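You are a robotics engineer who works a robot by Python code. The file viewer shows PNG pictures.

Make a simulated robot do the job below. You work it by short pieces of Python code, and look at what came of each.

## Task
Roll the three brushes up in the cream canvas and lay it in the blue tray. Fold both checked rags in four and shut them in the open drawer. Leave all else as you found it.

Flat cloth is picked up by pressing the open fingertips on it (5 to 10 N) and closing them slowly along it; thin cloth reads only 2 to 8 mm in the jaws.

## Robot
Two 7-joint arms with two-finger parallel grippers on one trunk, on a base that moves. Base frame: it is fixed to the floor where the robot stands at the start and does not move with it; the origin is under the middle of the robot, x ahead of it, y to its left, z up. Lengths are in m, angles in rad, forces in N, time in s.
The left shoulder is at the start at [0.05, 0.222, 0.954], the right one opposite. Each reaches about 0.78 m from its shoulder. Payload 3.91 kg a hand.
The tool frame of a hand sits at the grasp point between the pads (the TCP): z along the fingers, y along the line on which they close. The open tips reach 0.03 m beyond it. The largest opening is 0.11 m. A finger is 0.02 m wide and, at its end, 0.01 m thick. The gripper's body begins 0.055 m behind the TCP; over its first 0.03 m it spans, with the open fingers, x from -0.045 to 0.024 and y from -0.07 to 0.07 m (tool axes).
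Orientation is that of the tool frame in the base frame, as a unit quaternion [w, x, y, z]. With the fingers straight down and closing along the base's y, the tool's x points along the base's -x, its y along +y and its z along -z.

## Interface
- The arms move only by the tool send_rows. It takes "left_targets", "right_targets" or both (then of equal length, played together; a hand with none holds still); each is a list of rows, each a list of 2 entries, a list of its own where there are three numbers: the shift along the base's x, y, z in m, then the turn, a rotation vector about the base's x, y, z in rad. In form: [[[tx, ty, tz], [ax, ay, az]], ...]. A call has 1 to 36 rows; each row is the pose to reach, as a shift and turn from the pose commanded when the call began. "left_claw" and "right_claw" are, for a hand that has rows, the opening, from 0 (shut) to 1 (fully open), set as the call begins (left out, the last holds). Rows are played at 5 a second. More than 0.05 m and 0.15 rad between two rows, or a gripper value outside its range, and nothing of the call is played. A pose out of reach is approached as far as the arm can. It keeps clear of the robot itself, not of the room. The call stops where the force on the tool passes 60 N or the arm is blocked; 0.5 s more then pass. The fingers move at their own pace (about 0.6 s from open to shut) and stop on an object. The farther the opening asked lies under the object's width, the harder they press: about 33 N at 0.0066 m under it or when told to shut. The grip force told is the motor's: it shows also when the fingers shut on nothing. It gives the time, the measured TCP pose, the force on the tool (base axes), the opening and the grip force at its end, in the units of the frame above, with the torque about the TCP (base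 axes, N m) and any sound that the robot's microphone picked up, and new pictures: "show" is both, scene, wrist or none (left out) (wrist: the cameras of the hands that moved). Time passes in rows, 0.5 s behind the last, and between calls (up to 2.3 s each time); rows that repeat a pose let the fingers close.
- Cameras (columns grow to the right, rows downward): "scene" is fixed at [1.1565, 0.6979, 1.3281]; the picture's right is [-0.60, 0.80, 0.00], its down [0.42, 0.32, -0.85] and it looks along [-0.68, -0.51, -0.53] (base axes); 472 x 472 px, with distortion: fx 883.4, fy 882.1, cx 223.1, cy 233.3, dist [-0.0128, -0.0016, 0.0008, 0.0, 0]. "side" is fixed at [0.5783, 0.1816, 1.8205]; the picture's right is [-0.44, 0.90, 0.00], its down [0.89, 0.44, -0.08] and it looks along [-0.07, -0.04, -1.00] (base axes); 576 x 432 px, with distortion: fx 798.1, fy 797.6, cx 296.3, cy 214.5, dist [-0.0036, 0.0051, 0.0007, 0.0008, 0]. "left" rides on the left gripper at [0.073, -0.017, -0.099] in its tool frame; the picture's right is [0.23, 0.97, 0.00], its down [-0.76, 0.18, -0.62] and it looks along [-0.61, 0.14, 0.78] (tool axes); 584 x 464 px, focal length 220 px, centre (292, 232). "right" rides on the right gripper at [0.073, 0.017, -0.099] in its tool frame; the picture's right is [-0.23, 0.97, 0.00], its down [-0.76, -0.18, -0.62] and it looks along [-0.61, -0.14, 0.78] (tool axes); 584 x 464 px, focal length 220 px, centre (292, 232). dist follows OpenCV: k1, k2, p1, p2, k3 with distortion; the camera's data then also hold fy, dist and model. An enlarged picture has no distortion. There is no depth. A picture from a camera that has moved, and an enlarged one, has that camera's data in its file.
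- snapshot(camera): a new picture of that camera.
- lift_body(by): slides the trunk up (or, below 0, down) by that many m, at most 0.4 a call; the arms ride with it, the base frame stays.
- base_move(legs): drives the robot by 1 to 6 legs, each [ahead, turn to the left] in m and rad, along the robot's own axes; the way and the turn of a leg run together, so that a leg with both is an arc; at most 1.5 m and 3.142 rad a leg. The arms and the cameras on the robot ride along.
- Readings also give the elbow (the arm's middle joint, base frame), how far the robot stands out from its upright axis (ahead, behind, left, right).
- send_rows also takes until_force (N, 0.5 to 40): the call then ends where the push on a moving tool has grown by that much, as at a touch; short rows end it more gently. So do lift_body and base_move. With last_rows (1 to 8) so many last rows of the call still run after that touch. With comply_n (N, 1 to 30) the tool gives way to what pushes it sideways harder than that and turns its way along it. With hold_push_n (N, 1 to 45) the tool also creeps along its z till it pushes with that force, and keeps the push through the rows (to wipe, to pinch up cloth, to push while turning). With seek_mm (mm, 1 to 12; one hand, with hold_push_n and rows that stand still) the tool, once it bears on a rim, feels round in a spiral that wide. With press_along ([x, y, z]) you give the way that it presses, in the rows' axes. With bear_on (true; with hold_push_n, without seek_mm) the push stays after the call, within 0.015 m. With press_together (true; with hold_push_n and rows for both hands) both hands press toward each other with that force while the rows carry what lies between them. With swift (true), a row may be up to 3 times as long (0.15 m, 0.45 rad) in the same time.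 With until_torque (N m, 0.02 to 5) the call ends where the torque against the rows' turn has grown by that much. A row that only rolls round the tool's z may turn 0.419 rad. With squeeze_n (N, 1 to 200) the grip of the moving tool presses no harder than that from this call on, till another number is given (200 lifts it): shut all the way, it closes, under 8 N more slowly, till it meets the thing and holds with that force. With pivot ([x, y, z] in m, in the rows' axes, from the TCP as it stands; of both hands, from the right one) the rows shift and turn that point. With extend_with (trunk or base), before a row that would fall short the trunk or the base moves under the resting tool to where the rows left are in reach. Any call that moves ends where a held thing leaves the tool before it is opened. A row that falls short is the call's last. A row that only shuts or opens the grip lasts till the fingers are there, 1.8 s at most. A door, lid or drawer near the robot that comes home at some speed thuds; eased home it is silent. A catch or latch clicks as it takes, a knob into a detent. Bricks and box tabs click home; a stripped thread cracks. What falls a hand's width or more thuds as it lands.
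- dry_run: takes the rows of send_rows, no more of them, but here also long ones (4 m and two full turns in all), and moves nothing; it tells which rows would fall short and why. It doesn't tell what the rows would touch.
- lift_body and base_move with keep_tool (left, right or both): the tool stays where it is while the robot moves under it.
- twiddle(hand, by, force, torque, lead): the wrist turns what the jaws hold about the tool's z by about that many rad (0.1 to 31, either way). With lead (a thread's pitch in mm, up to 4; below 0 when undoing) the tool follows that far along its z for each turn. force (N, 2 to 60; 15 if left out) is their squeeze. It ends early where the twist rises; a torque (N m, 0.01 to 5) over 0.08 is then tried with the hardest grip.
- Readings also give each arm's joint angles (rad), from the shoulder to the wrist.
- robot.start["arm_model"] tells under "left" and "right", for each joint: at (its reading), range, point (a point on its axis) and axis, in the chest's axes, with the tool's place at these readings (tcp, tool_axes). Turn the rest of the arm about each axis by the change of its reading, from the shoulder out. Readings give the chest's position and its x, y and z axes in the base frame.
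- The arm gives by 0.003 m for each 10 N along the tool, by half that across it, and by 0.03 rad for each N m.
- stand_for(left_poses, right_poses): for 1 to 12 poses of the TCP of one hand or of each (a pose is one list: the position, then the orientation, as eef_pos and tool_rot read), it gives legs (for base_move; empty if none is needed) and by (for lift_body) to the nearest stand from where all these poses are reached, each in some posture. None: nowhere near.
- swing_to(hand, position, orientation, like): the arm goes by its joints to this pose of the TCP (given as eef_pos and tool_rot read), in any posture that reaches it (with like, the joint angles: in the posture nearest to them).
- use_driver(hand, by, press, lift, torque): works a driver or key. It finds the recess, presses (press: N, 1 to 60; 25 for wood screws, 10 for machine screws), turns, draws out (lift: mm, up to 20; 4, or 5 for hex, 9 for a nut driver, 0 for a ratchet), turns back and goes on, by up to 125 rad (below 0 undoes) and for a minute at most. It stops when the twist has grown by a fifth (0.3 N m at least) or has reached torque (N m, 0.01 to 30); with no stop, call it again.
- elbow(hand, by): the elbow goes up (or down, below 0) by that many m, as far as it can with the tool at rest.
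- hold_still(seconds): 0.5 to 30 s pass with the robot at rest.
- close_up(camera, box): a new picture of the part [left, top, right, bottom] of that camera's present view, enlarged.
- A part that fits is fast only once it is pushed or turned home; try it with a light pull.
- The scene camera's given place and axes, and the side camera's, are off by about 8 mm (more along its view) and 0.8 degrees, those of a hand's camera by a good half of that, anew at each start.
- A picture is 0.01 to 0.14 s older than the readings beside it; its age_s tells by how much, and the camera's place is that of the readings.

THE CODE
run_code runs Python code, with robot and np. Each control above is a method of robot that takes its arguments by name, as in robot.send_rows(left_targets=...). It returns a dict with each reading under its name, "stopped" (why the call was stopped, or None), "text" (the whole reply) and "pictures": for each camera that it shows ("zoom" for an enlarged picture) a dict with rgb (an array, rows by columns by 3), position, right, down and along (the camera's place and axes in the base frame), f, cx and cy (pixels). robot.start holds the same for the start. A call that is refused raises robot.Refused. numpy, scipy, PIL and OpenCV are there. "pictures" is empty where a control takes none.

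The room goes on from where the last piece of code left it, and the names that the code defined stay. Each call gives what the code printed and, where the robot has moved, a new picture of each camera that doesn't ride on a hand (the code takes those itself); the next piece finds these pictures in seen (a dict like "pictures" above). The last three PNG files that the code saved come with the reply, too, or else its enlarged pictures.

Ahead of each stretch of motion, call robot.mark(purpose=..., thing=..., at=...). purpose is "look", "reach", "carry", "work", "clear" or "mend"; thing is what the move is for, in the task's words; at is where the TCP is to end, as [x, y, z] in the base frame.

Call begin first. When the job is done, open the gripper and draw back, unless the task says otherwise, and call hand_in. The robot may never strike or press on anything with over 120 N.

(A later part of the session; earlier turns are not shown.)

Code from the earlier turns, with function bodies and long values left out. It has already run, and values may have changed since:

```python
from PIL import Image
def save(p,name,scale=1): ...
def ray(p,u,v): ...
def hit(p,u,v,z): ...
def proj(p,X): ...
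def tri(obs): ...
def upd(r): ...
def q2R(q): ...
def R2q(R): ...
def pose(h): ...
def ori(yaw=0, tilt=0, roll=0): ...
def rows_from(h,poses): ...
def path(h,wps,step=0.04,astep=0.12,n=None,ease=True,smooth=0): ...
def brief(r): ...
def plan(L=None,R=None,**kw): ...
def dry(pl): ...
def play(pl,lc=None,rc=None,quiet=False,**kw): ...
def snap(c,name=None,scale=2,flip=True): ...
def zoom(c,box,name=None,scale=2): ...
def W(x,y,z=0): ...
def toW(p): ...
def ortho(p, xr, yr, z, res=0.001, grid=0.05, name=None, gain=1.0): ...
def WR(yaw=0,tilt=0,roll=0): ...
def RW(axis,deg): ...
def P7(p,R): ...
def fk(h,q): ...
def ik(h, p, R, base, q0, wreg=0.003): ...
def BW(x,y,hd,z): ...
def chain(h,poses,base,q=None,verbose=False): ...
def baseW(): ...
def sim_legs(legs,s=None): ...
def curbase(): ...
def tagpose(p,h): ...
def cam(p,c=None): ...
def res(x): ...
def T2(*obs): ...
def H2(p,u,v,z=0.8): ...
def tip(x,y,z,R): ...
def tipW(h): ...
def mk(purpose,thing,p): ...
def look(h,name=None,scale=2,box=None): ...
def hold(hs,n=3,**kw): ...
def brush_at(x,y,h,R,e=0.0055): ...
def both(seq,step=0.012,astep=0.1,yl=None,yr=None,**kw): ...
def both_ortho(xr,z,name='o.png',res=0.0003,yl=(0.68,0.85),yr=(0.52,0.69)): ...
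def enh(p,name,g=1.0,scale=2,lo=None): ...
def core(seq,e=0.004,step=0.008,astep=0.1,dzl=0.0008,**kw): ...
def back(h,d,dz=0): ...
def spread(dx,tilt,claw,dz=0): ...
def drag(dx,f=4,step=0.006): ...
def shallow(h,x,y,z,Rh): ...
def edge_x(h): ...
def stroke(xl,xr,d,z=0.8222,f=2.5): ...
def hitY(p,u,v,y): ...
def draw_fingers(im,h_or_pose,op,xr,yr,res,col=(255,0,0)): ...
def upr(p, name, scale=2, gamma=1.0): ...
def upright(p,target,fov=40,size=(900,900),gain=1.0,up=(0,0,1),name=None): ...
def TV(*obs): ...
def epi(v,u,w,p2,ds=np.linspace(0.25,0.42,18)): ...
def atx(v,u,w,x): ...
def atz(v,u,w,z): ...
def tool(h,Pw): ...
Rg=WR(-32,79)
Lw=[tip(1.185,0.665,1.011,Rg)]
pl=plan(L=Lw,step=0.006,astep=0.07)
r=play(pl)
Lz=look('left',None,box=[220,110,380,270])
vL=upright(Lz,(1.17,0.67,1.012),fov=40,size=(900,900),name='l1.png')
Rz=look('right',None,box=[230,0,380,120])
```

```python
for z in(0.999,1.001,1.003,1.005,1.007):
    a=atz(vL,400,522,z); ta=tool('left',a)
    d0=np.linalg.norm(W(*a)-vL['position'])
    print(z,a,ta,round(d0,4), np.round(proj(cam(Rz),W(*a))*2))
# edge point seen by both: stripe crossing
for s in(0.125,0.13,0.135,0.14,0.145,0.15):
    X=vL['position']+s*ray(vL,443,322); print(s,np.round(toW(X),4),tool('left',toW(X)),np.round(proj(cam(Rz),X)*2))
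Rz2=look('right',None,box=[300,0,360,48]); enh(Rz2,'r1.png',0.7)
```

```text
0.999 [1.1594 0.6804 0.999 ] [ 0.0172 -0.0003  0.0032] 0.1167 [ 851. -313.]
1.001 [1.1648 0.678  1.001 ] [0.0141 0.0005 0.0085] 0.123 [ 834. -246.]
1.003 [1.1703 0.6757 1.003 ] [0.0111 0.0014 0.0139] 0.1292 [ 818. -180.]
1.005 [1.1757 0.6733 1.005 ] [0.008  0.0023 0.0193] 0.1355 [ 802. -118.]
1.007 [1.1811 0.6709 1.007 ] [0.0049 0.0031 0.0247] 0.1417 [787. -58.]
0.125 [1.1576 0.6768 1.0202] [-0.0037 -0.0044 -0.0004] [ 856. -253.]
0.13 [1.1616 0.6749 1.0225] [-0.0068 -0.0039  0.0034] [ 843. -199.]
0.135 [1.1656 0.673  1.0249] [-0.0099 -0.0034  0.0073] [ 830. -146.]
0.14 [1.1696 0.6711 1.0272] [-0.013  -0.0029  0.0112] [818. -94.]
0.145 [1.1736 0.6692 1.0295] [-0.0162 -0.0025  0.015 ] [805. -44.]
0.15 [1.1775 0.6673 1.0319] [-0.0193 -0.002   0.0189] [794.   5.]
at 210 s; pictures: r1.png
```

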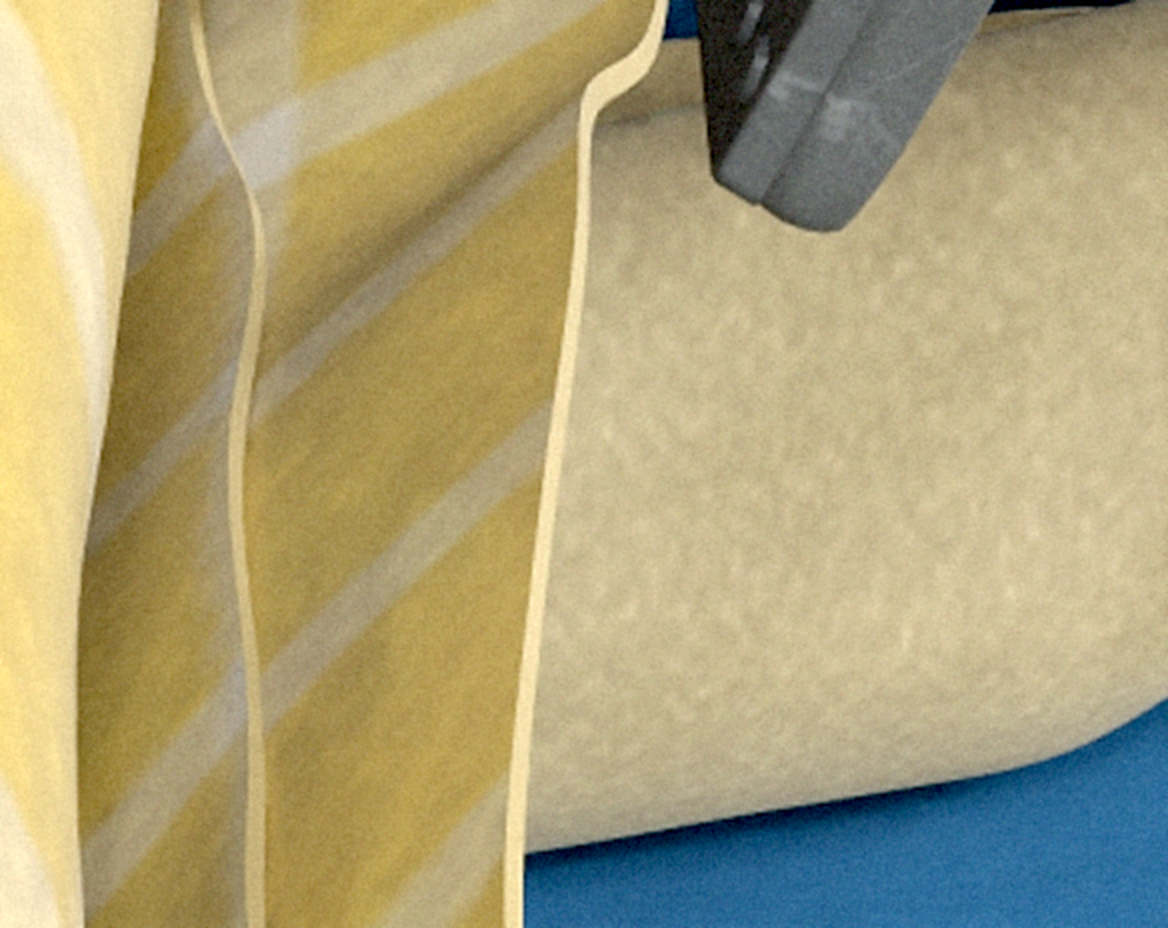

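```python
p,R=pose('left'); t=(p+R.apply([0.002,-0.006,0.004]),R)
mk('reach','yellow checked rag',t[0])
pl={'left':path('left',[t],n=2,ease=False)+[t]*3}
r=play(pl,lc=0,squeeze_n=40)
Lz=look('left',None,box=[220,110,380,270])
vL=upright(Lz,(1.17,0.67,1.012),fov=40,size=(900,900),name='l1.png')
Rz2=look('right',None,box=[280,0,360,64]); enh(Rz2,'r1.png',0.7)
```

```text
t=211.3 stopped=None
 left p=[0.9795, 0.9149, 1.0138] F=[-1.6, 0.2, -0.8] op=0.0018 gf=33.4
 right p=[0.9827, 0.8393, 1.3055] F=[-0.7, -1.0, 1.4] op=0.0023 gf=32.3
at 212 s; pictures: scene, side, l1.png, r1.png
```

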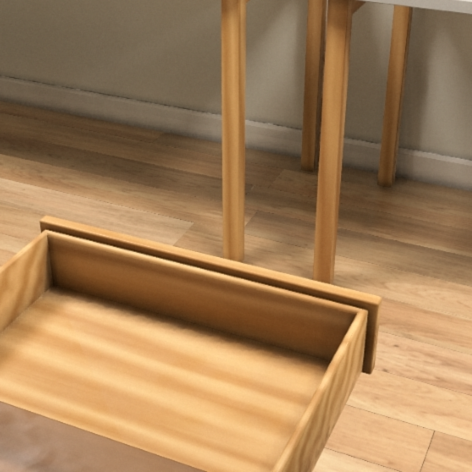

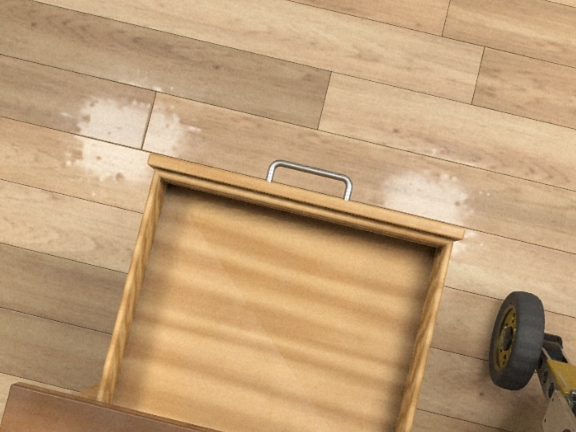

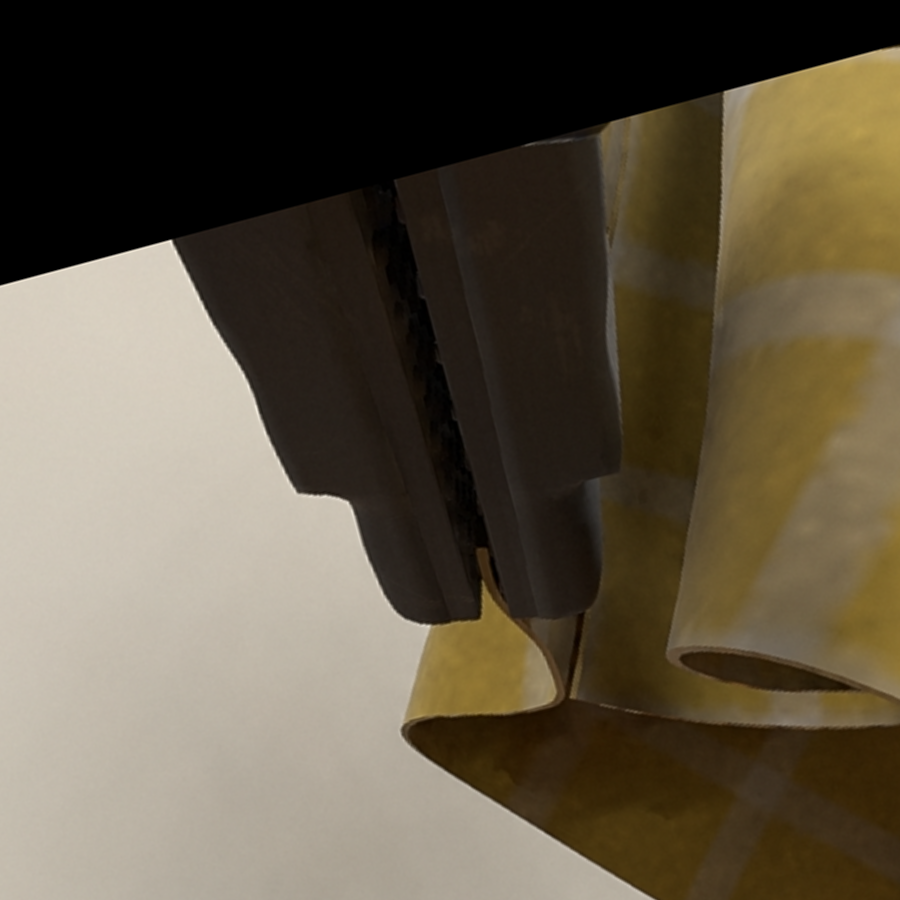

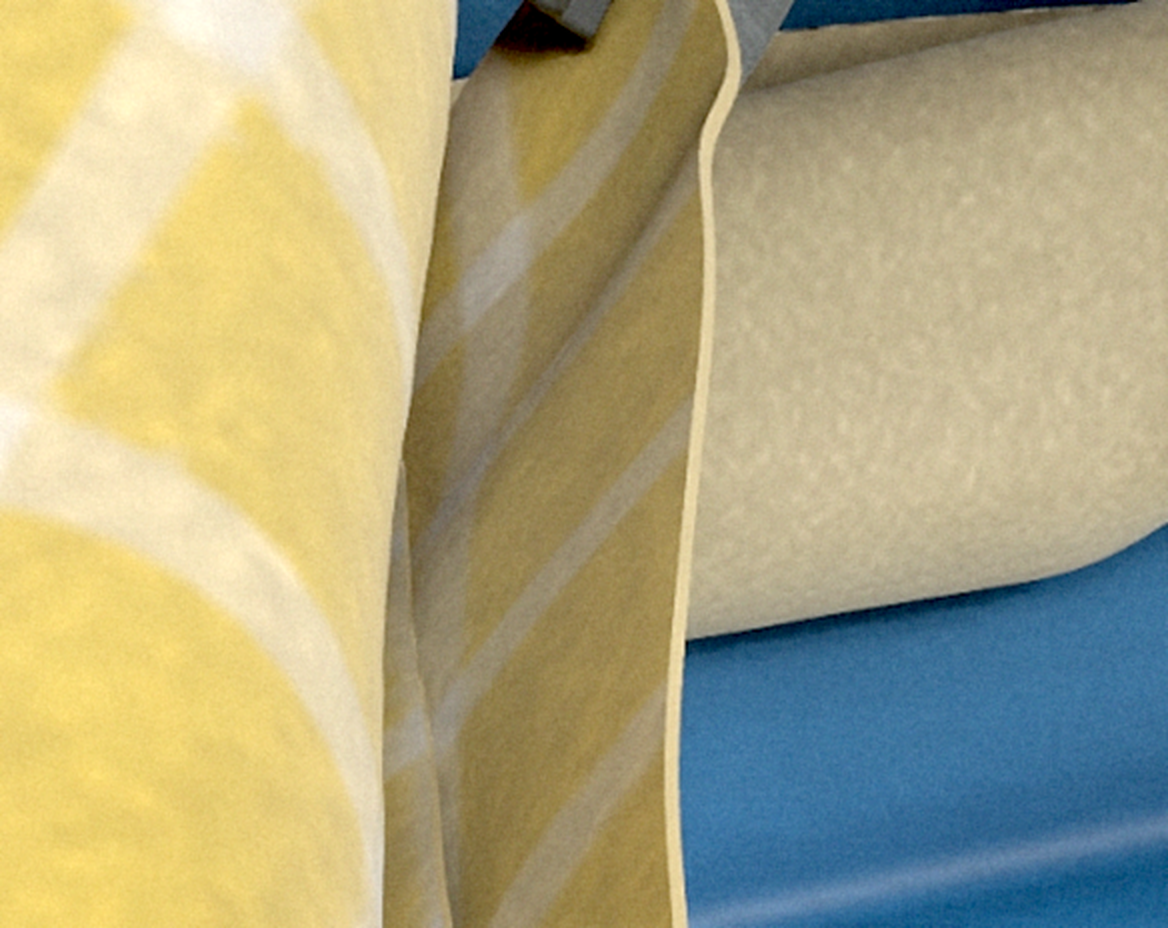

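```python
print(tipW('left'),tipW('right'),np.linalg.norm(tipW('left')-tipW('right')))
LnL=RW('y',-32)*WR(-90); LnR=RW('y',-32)*WR(90)
Lw=[tip(1.14,0.775,1.055,RW('y',-25)*WR(-65,40)),tip(1.06,0.858,1.15,LnL)]
Rw=[tip(1.11,0.585,1.215,RW('y',-25)*WR(48,10)),tip(1.06,0.585,1.15,LnR)]
pl=plan(L=Lw,R=Rw,step=0.03,astep=0.10,smooth=1.0)
def tipsd(pl): return [round(float(np.linalg.norm((a[0]+0.03*a[1].apply([0,0,1]))-(b[0]+0.03*b[1].apply([0,0,1])))),3) for a,b in zip(pl['left'],pl['right'])]
print(len(pl['left']),tipsd(pl))
print(chain('left',pl['left'],curbase(),verbose=True)); print(chain('right',pl['right'],curbase()))
d=dry(pl)
```

```text
[1.184  0.6576 1.0081] [1.1603 0.6    1.2796] 0.2784840890986084
17 [0.273, 0.264, 0.257, 0.252, 0.248, 0.247, 0.247, 0.248, 0.247, 0.245, 0.244, 0.245, 0.248, 0.253, 0.26, 0.269, 0.273]
[ 0.81  0.41 -1.08  2.    0.01 -0.92  0.86] 0 elbow [0.9129 1.042  0.9663]
[ 0.88  0.49 -1.1   2.05  0.16 -0.92  0.77] 0 elbow [0.9185 1.0652 0.9879]
[ 0.96  0.57 -1.11  2.09  0.31 -0.92  0.68] 0 elbow [0.9213 1.0865 1.0105]
[ 1.03  0.65 -1.13  2.12  0.47 -0.91  0.58] 0 elbow [0.9214 1.1055 1.0331]
[ 1.11  0.72 -1.14  2.14  0.63 -0.91  0.47] 0 elbow [0.919  1.122  1.0546]
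[ 1.18  0.78 -1.16  2.15  0.78 -0.91  0.34] 0 elbow [0.9148 1.136  1.074 ]
[ 1.24  0.83 -1.16  2.15  0.94 -0.93  0.2 ] 0 elbow [0.9094 1.1475 1.0907]
[ 1.3   0.87 -1.15  2.15  1.08 -0.97  0.06] 0 elbow [0.9046 1.1558 1.1049]
[ 1.36  0.88 -1.15  2.16  1.16 -1.07  0.  ] 0 elbow [0.9053 1.1579 1.1191]
[ 1.44  0.87 -1.15  2.18  1.22 -1.19 -0.03] 0 elbow [0.9087 1.1565 1.134 ]
[ 1.51  0.86 -1.15  2.19  1.27 -1.3  -0.05] 0 elbow [0.9123 1.1538 1.149 ]
[ 1.58  0.84 -1.15  2.19  1.33 -1.41 -0.08] 0 elbow [0.9159 1.15   1.164 ]
[ 1.65  0.82 -1.16  2.18  1.38 -1.52 -0.1 ] 0 elbow [0.919  1.1454 1.179 ]
[ 1.72  0.79 -1.16  2.18  1.42 -1.63 -0.13] 0 elbow [0.9217 1.1401 1.194 ]
[ 1.78  0.77 -1.17  2.17  1.47 -1.72 -0.15] 0 elbow [0.9235 1.1344 1.2088]
[ 1.85  0.74 -1.17  2.16  1.51 -1.82 -0.18] 0 elbow [0.9246 1.1283 1.2234]
[ 1.87  0.73 -1.18  2.15  1.53 -1.86 -0.19] 0 elbow [0.9248 1.1256 1.2297]
([0, 0, 0, 0, 0, 0, 0, 0, 0, 0, 0, 0, 0, 0, 0, 0, 0], array([ 1.8715,  0.7312, -1.1774,  2.1532,  1.5279, -1.8581, -0.1919]))
([0, 0, 0, 0, 0, 0, 0, 0, 0, 0, 0, 0, 0, 0, 0, 0, 0], array([ 2.0238,  0.7438, -1.3494,  2.145 ,  1.587 , -1.738 , -0.1779]))
DRY every row is in reach
at 212 s; pictures: scene, side
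```

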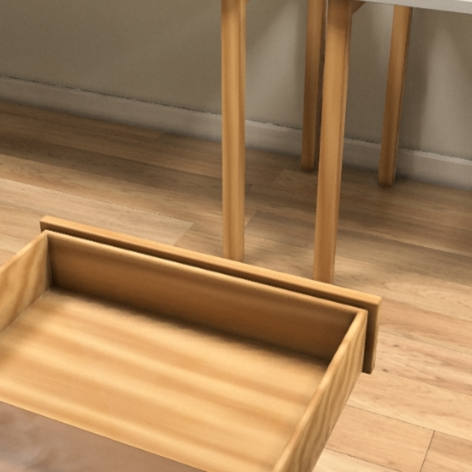

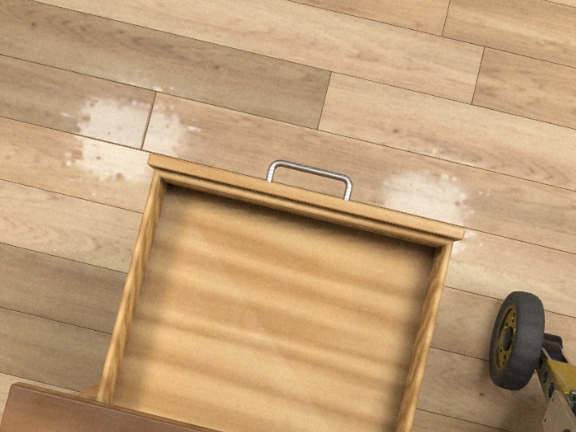

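```python
mk('work','yellow checked rag',Lw[-1][0])
r=play(pl)
L0=look('left','l0.png'); R0=look('right'); enh(R0,'r0.png',0.75)
```

```text
t=216.3 stopped=None
 left p=[0.8269, 1.0698, 1.1751] F=[-0.8, -0.8, -1.8] op=0.0018 gf=33.6
 right p=[0.8865, 0.8036, 1.1759] F=[1.1, -0.9, 1.5] op=0.0023 gf=32.5
at 217 s; pictures: scene, side, l0.png, r0.png
```

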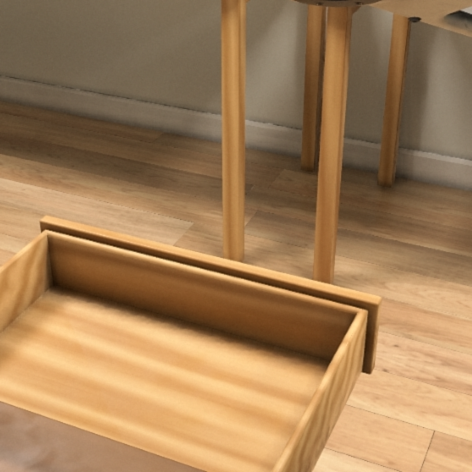

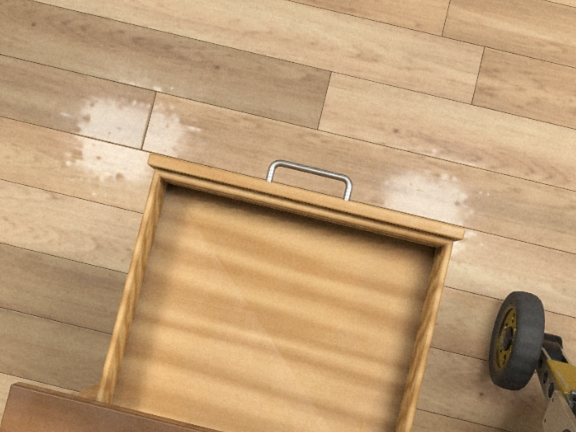

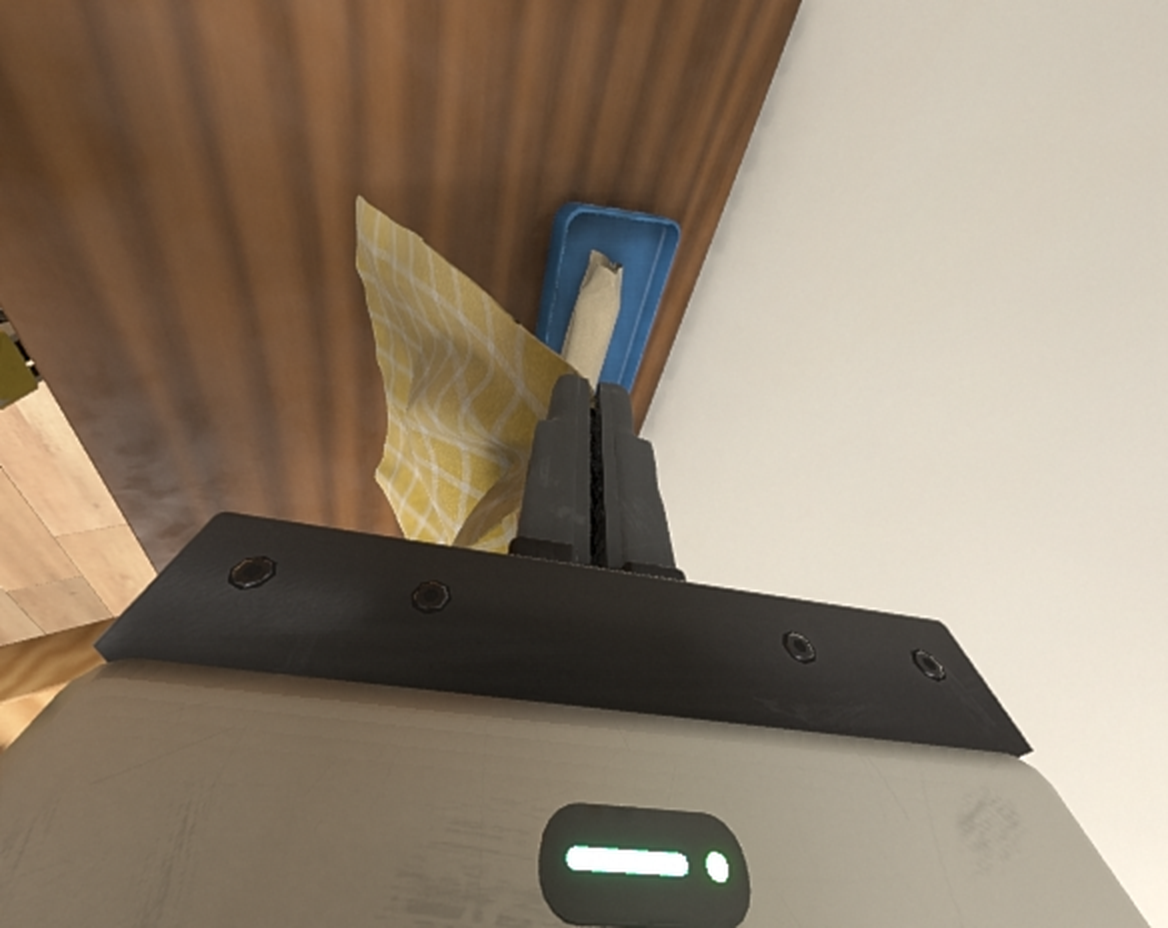

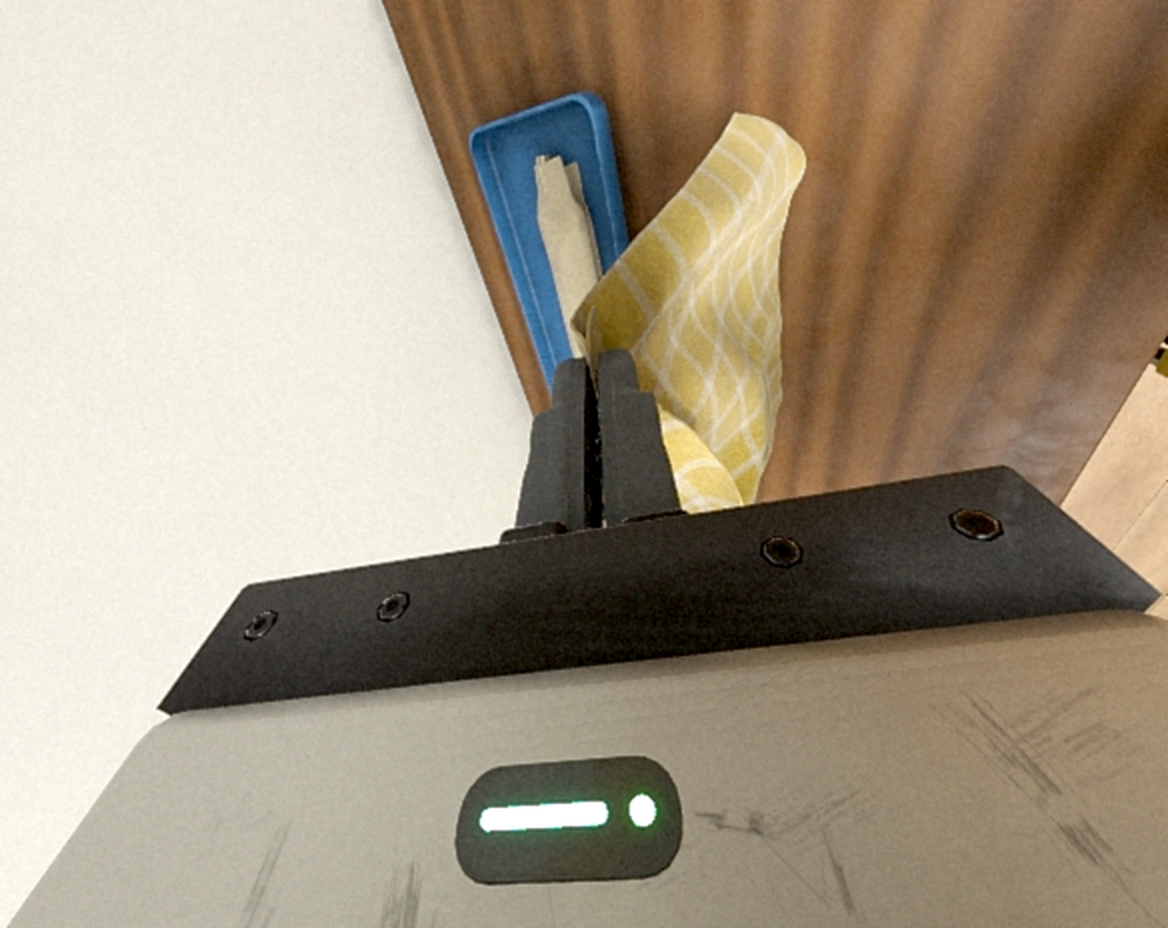

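```python
Lz=look('left',None,box=[150,80,330,290]); save(Lz,'l1.png',2)
Rz=look('right',None,box=[260,40,440,270]); enh(Rz,'r1.png',0.75)
print(Lz['rgb'].shape,Rz['rgb'].shape)
for z in(0.81,0.83,0.85,0.87):
    print(z,'C3',H2(L0,358,197,z),'B',H2(R0,737,115,z),'bend',H2(R0,805,160,z),H2(L0,375,475,z))
```

```text
(464, 584, 3) (464, 584, 3)
0.81 C3 [1.0517 0.8423 0.81  ] B [1.1181 0.547  0.81  ] bend [1.0659 0.5861 0.81  ] [1.0463 0.5445 0.81  ]
0.83 C3 [1.0484 0.8464 0.83  ] B [1.1119 0.5456 0.83  ] bend [1.0621 0.5829 0.83  ] [1.0433 0.5622 0.83  ]
0.85 C3 [1.0451 0.8505 0.85  ] B [1.1057 0.5442 0.85  ] bend [1.0583 0.5797 0.85  ] [1.0402 0.5799 0.85  ]
0.87 C3 [1.0418 0.8546 0.87  ] B [1.0996 0.5428 0.87  ] bend [1.0545 0.5765 0.87  ] [1.0371 0.5976 0.87  ]
at 220 s; pictures: l1.png, r1.png
```

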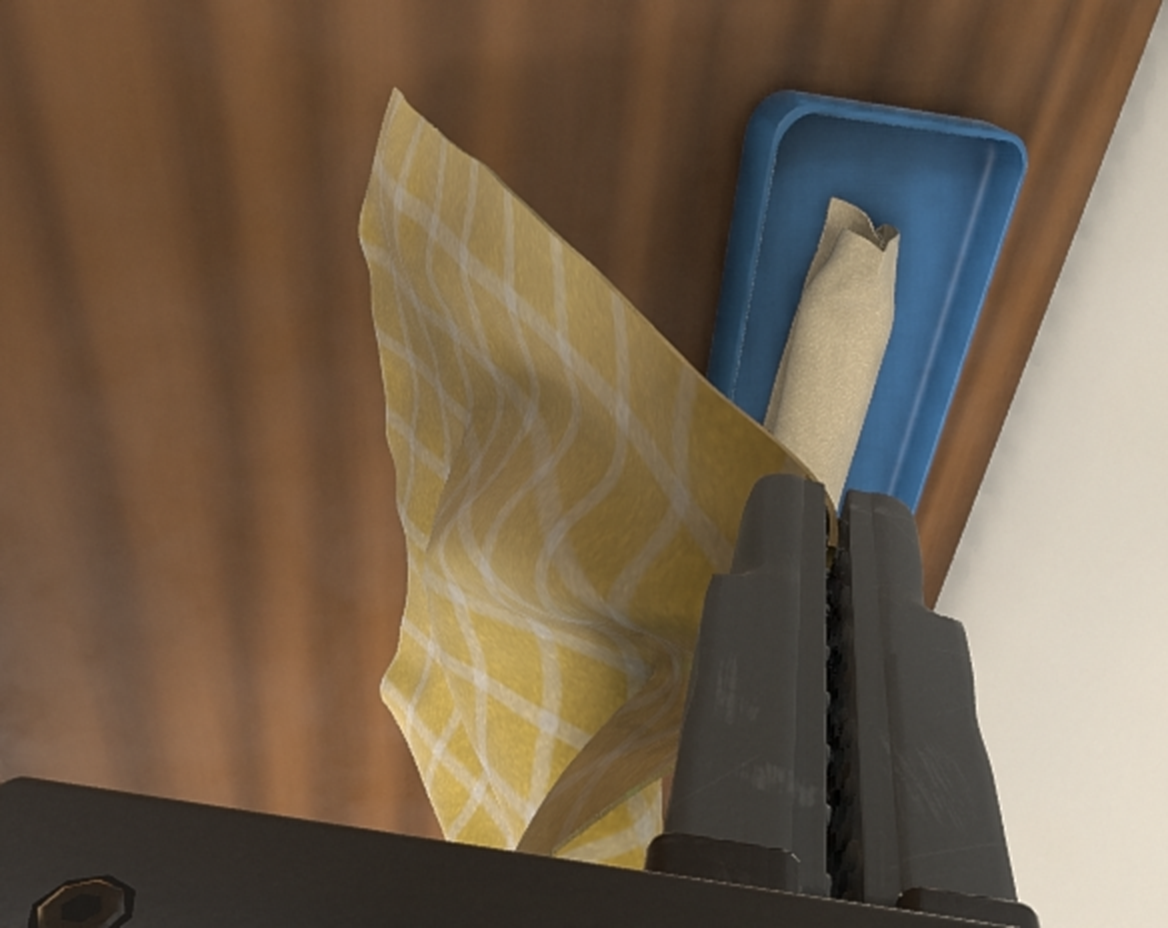

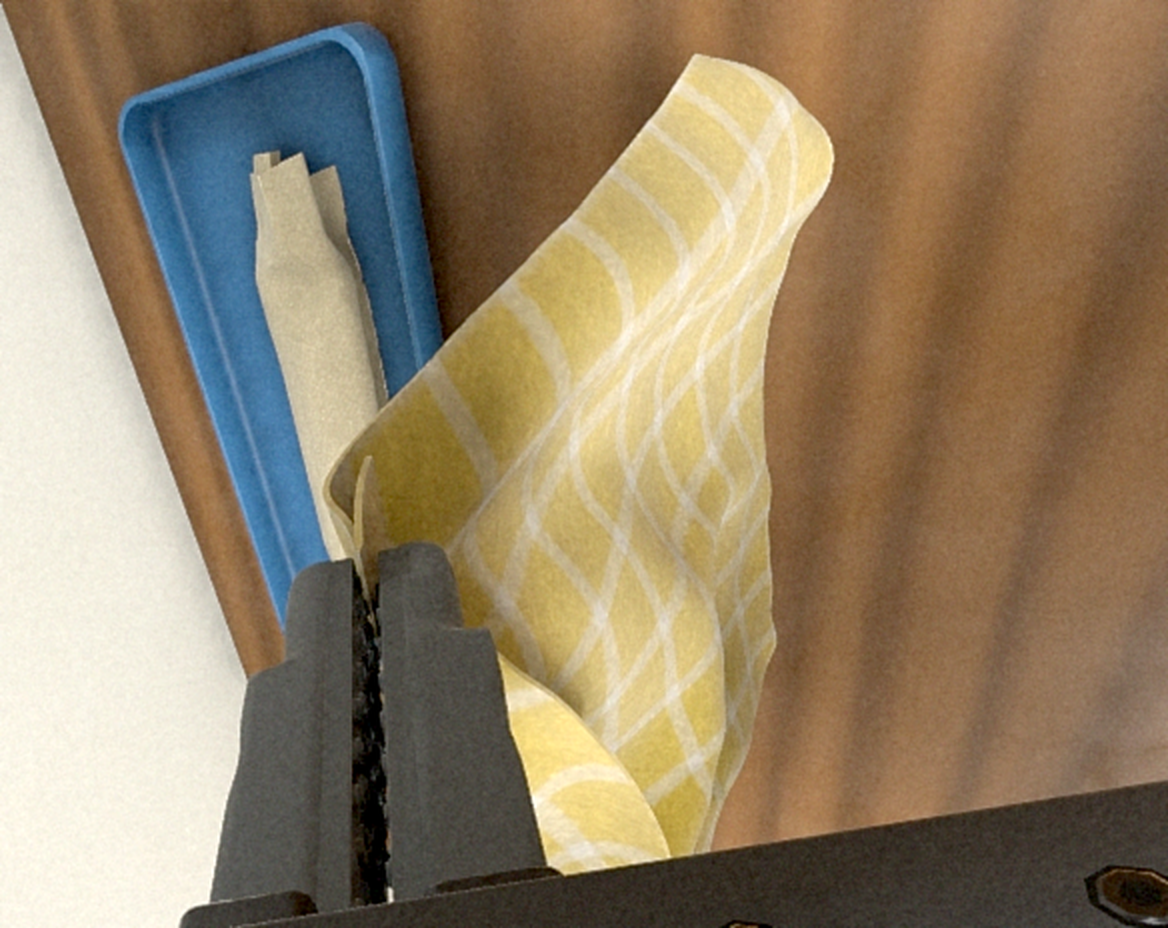

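```python
def LL(a): return RW('y',-a)*WR(-90)
def LR(a): return RW('y',-a)*WR(90)
yl,yr_=0.866,0.577
Lw=[tip(1.015,yl,1.122,LL(22)),tip(1.075,yl,1.078,LL(20)),tip(1.195,yl,0.96,LL(15))]
Rw=[tip(1.015,yr_,1.089,LR(22)),tip(1.075,yr_,1.045,LR(20)),tip(1.195,yr_,0.927,LR(15))]
pl=plan(L=Lw,R=Rw,step=0.018,astep=0.10,smooth=0.6)
print(len(pl['left']),tipsd(pl))
print(chain('left',pl['left'],curbase())); print(chain('right',pl['right'],curbase()))
d=dry(pl)
if 'every row' in d['text']:
    mk('work','yellow checked rag',Lw[-1][0]); r=play(pl)
    L0=look('left','l0.png'); R0=look('right'); enh(R0,'r0.png',0.75)
```

```text
19 [0.275, 0.28, 0.285, 0.289, 0.29, 0.29, 0.29, 0.29, 0.29, 0.29, 0.29, 0.29, 0.29, 0.29, 0.291, 0.291, 0.291, 0.291, 0.291]
([0, 0, 0, 0, 0, 0, 0, 0, 0, 0, 0, 0, 0, 0, 0, 0, 0, 0, 0], array([ 1.5719,  0.6019, -1.508 ,  1.5766,  1.3553, -1.4874, -0.5929]))
([0, 0, 0, 0, 0, 0, 0, 0, 0, 0, 0, 0, 0, 0, 0, 0, 0, 0, 0], array([ 1.5689,  0.5855, -1.6104,  1.5703,  1.3484, -1.3873, -0.5624]))
DRY every row is in reach
t=224.2 stopped=None
 left p=[0.9632, 1.1093, 0.9893] F=[-1.1, 0.2, -0.3] op=0.0018 gf=32.8
 right p=[1.0284, 0.8273, 0.9557] F=[-2.0, 0.5, 0.6] op=0.0023 gf=33.2
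at 224 s; pictures: scene, side, l0.png, r0.png
```

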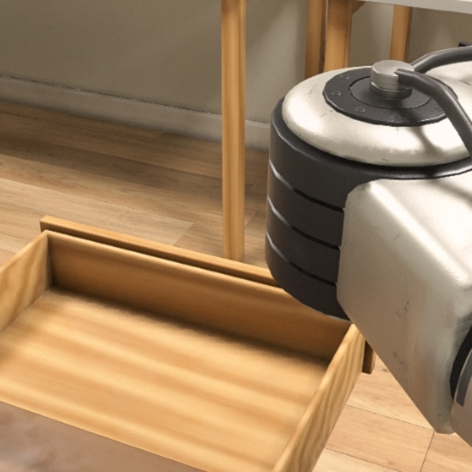

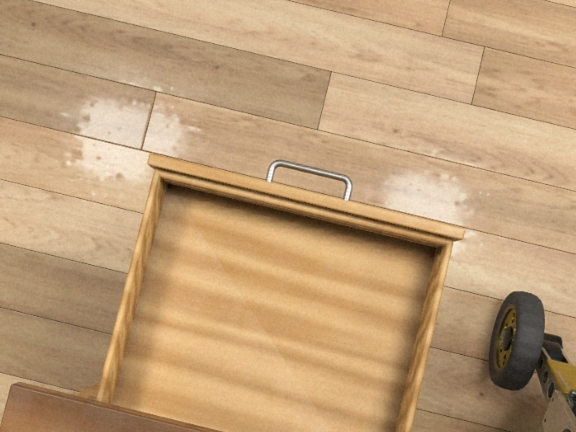

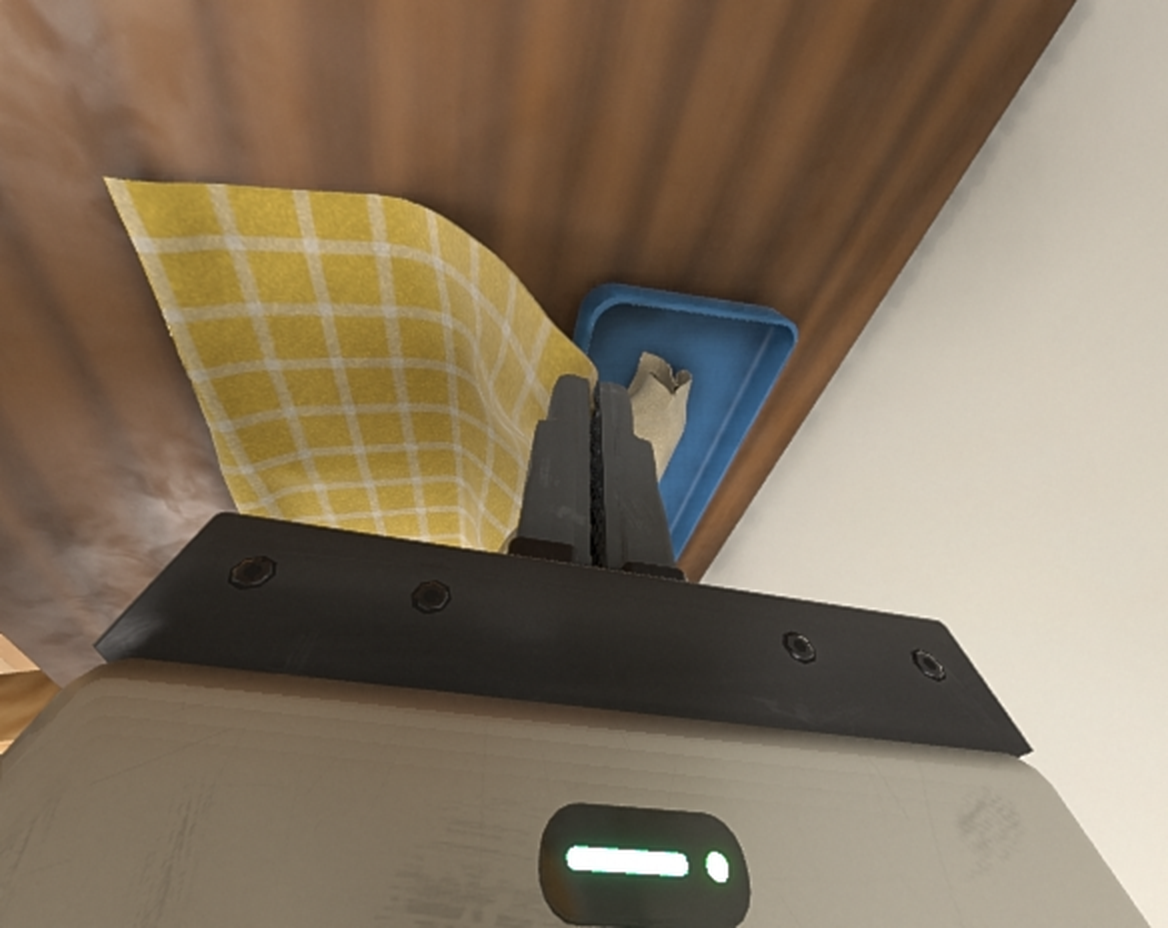

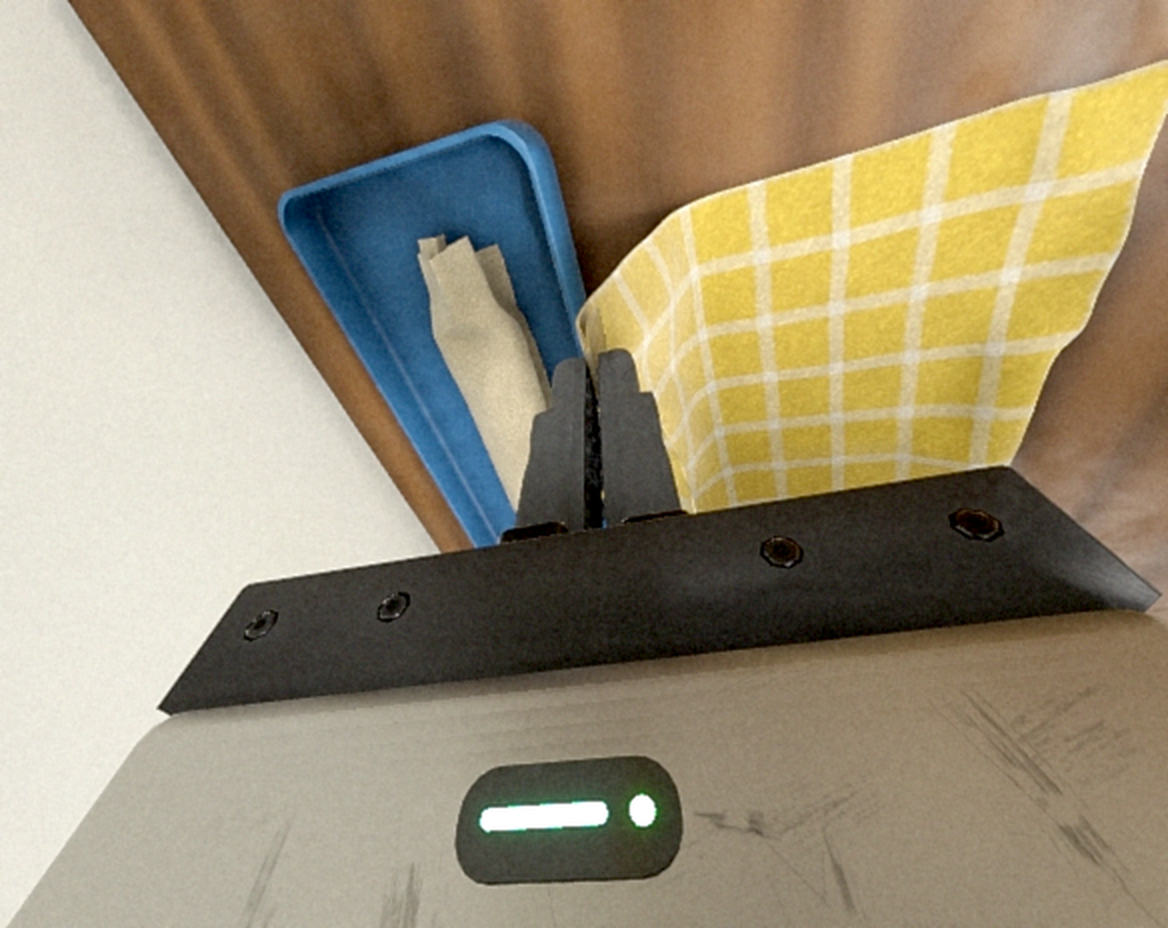

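```python
xr=(0.96,1.26)
a=ortho(cam(L0),xr,(0.70,0.92),0.802,0.0004,0.02); b_=ortho(cam(R0),xr,(0.50,0.72),0.802,0.0004,0.02,gain=1.4)
Image.fromarray(np.hstack([a,b_])).save('o.png')
print(H2(L0,104,177,0.803),H2(L0,218,185,0.802),H2(L0,302,191,0.802),H2(R0,1168,62,0.802),H2(R0,1060,92,0.802),H2(R0,945,125,0.802),H2(R0,845,156,0.802),H2(R0,755,183,0.802))
```

```text
[1.0069 0.8716 0.803 ] [1.0492 0.8766 0.802 ] [1.084  0.8808 0.802 ] [1.017  0.5417 0.802 ] [1.0441 0.5431 0.802 ] [1.0774 0.5452 0.802 ] [1.1111 0.5481 0.802 ] [1.1463 0.5508 0.802 ]
at 224 s; pictures: o.png
```

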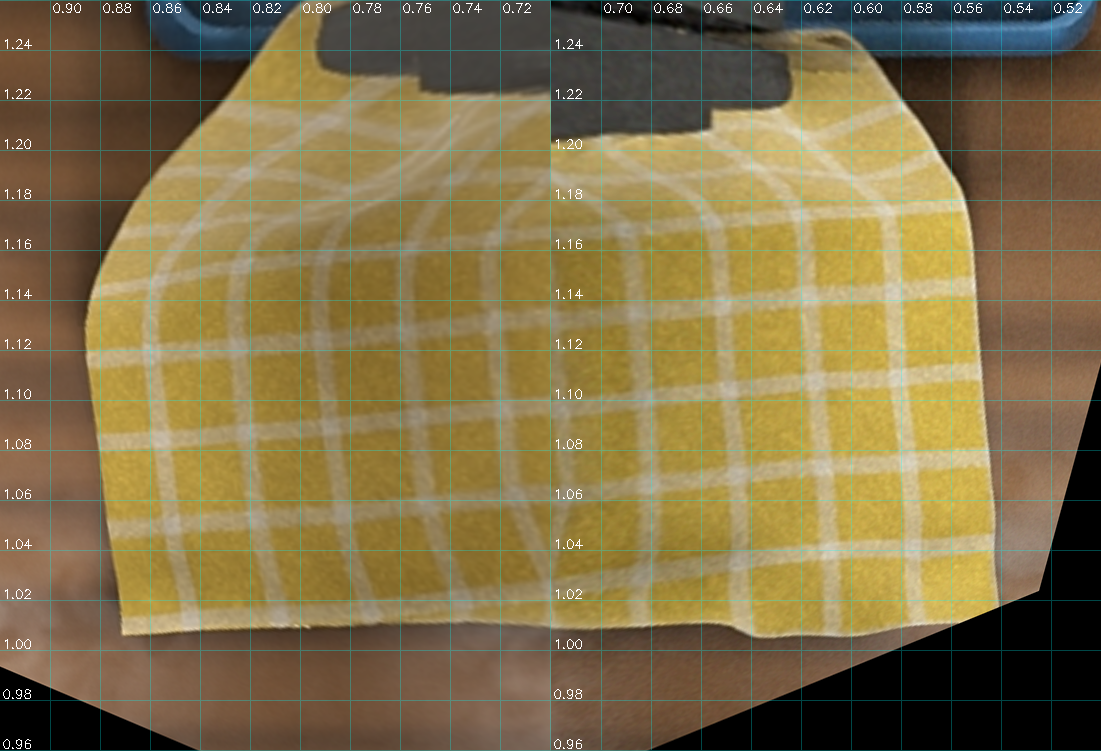

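```python
Lw=[tip(1.135,0.866,0.93,LL(22)),tip(1.065,0.863,0.868,LL(32)),tip(1.020,0.862,0.816,LL(38))]
Rw=[tip(1.152,0.574,0.90,LR(22)),tip(1.095,0.567,0.853,LR(32)),tip(1.056,0.564,0.816,LR(38))]
pl=plan(L=Lw,R=Rw,step=0.018,astep=0.10,smooth=0.6)
print(len(pl['left']),tipsd(pl))
print(chain('left',pl['left'],curbase(),verbose=True)); print(chain('right',pl['right'],curbase()))
d=dry(pl)
if 'every row' in d['text']:
    mk('work','yellow checked rag',Lw[-1][0]); r=play(pl)
    L0=look('left','l0.png'); R0=look('right'); enh(R0,'r0.png',0.75)
    a=ortho(cam(L0),xr,(0.70,0.92),0.803,0.0004,0.02); b_=ortho(cam(R0),xr,(0.50,0.72),0.803,0.0004,0.02,gain=1.4)
    Image.fromarray(np.hstack([a,b_])).save('o.png')
```

```text
15 [0.292, 0.292, 0.293, 0.294, 0.294, 0.295, 0.296, 0.296, 0.297, 0.298, 0.298, 0.299, 0.299, 0.3, 0.3]
[ 1.58  0.63 -1.54  1.64  1.35 -1.46 -0.55] 0 elbow [0.9559 1.0996 1.1566]
[ 1.57  0.67 -1.55  1.74  1.3  -1.44 -0.49] 0 elbow [0.9495 1.1095 1.1529]
[ 1.55  0.7  -1.56  1.83  1.25 -1.43 -0.42] 0 elbow [0.9433 1.1181 1.1491]
[ 1.54  0.74 -1.58  1.92  1.19 -1.42 -0.35] 0 elbow [0.9374 1.1257 1.1451]
[ 1.51  0.76 -1.59  2.    1.13 -1.41 -0.29] 0 elbow [0.9323 1.1316 1.1402]
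[ 1.49  0.78 -1.62  2.07  1.05 -1.4  -0.23] 0 elbow [0.928  1.1362 1.134 ]
[ 1.46  0.8  -1.64  2.13  0.97 -1.4  -0.17] 0 elbow [0.9241 1.1398 1.1273]
[ 1.43  0.81 -1.67  2.19  0.88 -1.4  -0.11] 0 elbow [0.9206 1.1426 1.1201]
[ 1.39  0.82 -1.69  2.24  0.79 -1.41 -0.05] 0 elbow [0.9174 1.1445 1.1122]
[ 1.35  0.82 -1.73  2.29  0.69 -1.42  0.01] 0 elbow [0.9145 1.1456 1.1035]
[ 1.31  0.82 -1.76  2.32  0.59 -1.43  0.06] 0 elbow [0.9118 1.1459 1.0941]
[ 1.27  0.82 -1.8   2.35  0.49 -1.45  0.11] 0 elbow [0.909  1.1455 1.0839]
[ 1.22  0.82 -1.84  2.36  0.39 -1.46  0.15] 0 elbow [0.9061 1.1445 1.0733]
[ 1.17  0.81 -1.88  2.37  0.29 -1.48  0.19] 0 elbow [0.903  1.1429 1.0623]
[ 1.15  0.81 -1.9   2.37  0.24 -1.49  0.21] 0 elbow [0.9015 1.1421 1.0573]
([0, 0, 0, 0, 0, 0, 0, 0, 0, 0, 0, 0, 0, 0, 0], array([ 1.1476,  0.8051, -1.8973,  2.3733,  0.2397, -1.4888,  0.2113]))
([0, 0, 0, 0, 0, 0, 0, 0, 0, 0, 0, 0, 0, 0, 0], array([ 1.2109,  0.8358, -1.8815,  2.2811,  0.3139, -1.364 ,  0.1494]))
DRY every row is in reach
t=227.7 stopped=None
 left p=[0.7841, 1.064, 0.8397] F=[0.2, -1.1, -0.6] op=0.0018 gf=33.4
 right p=[0.8858, 0.7815, 0.8397] F=[-0.3, -0.7, 2.3] op=0.0023 gf=32.4
at 228 s; pictures: scene, side, l0.png, r0.png, o.png
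```

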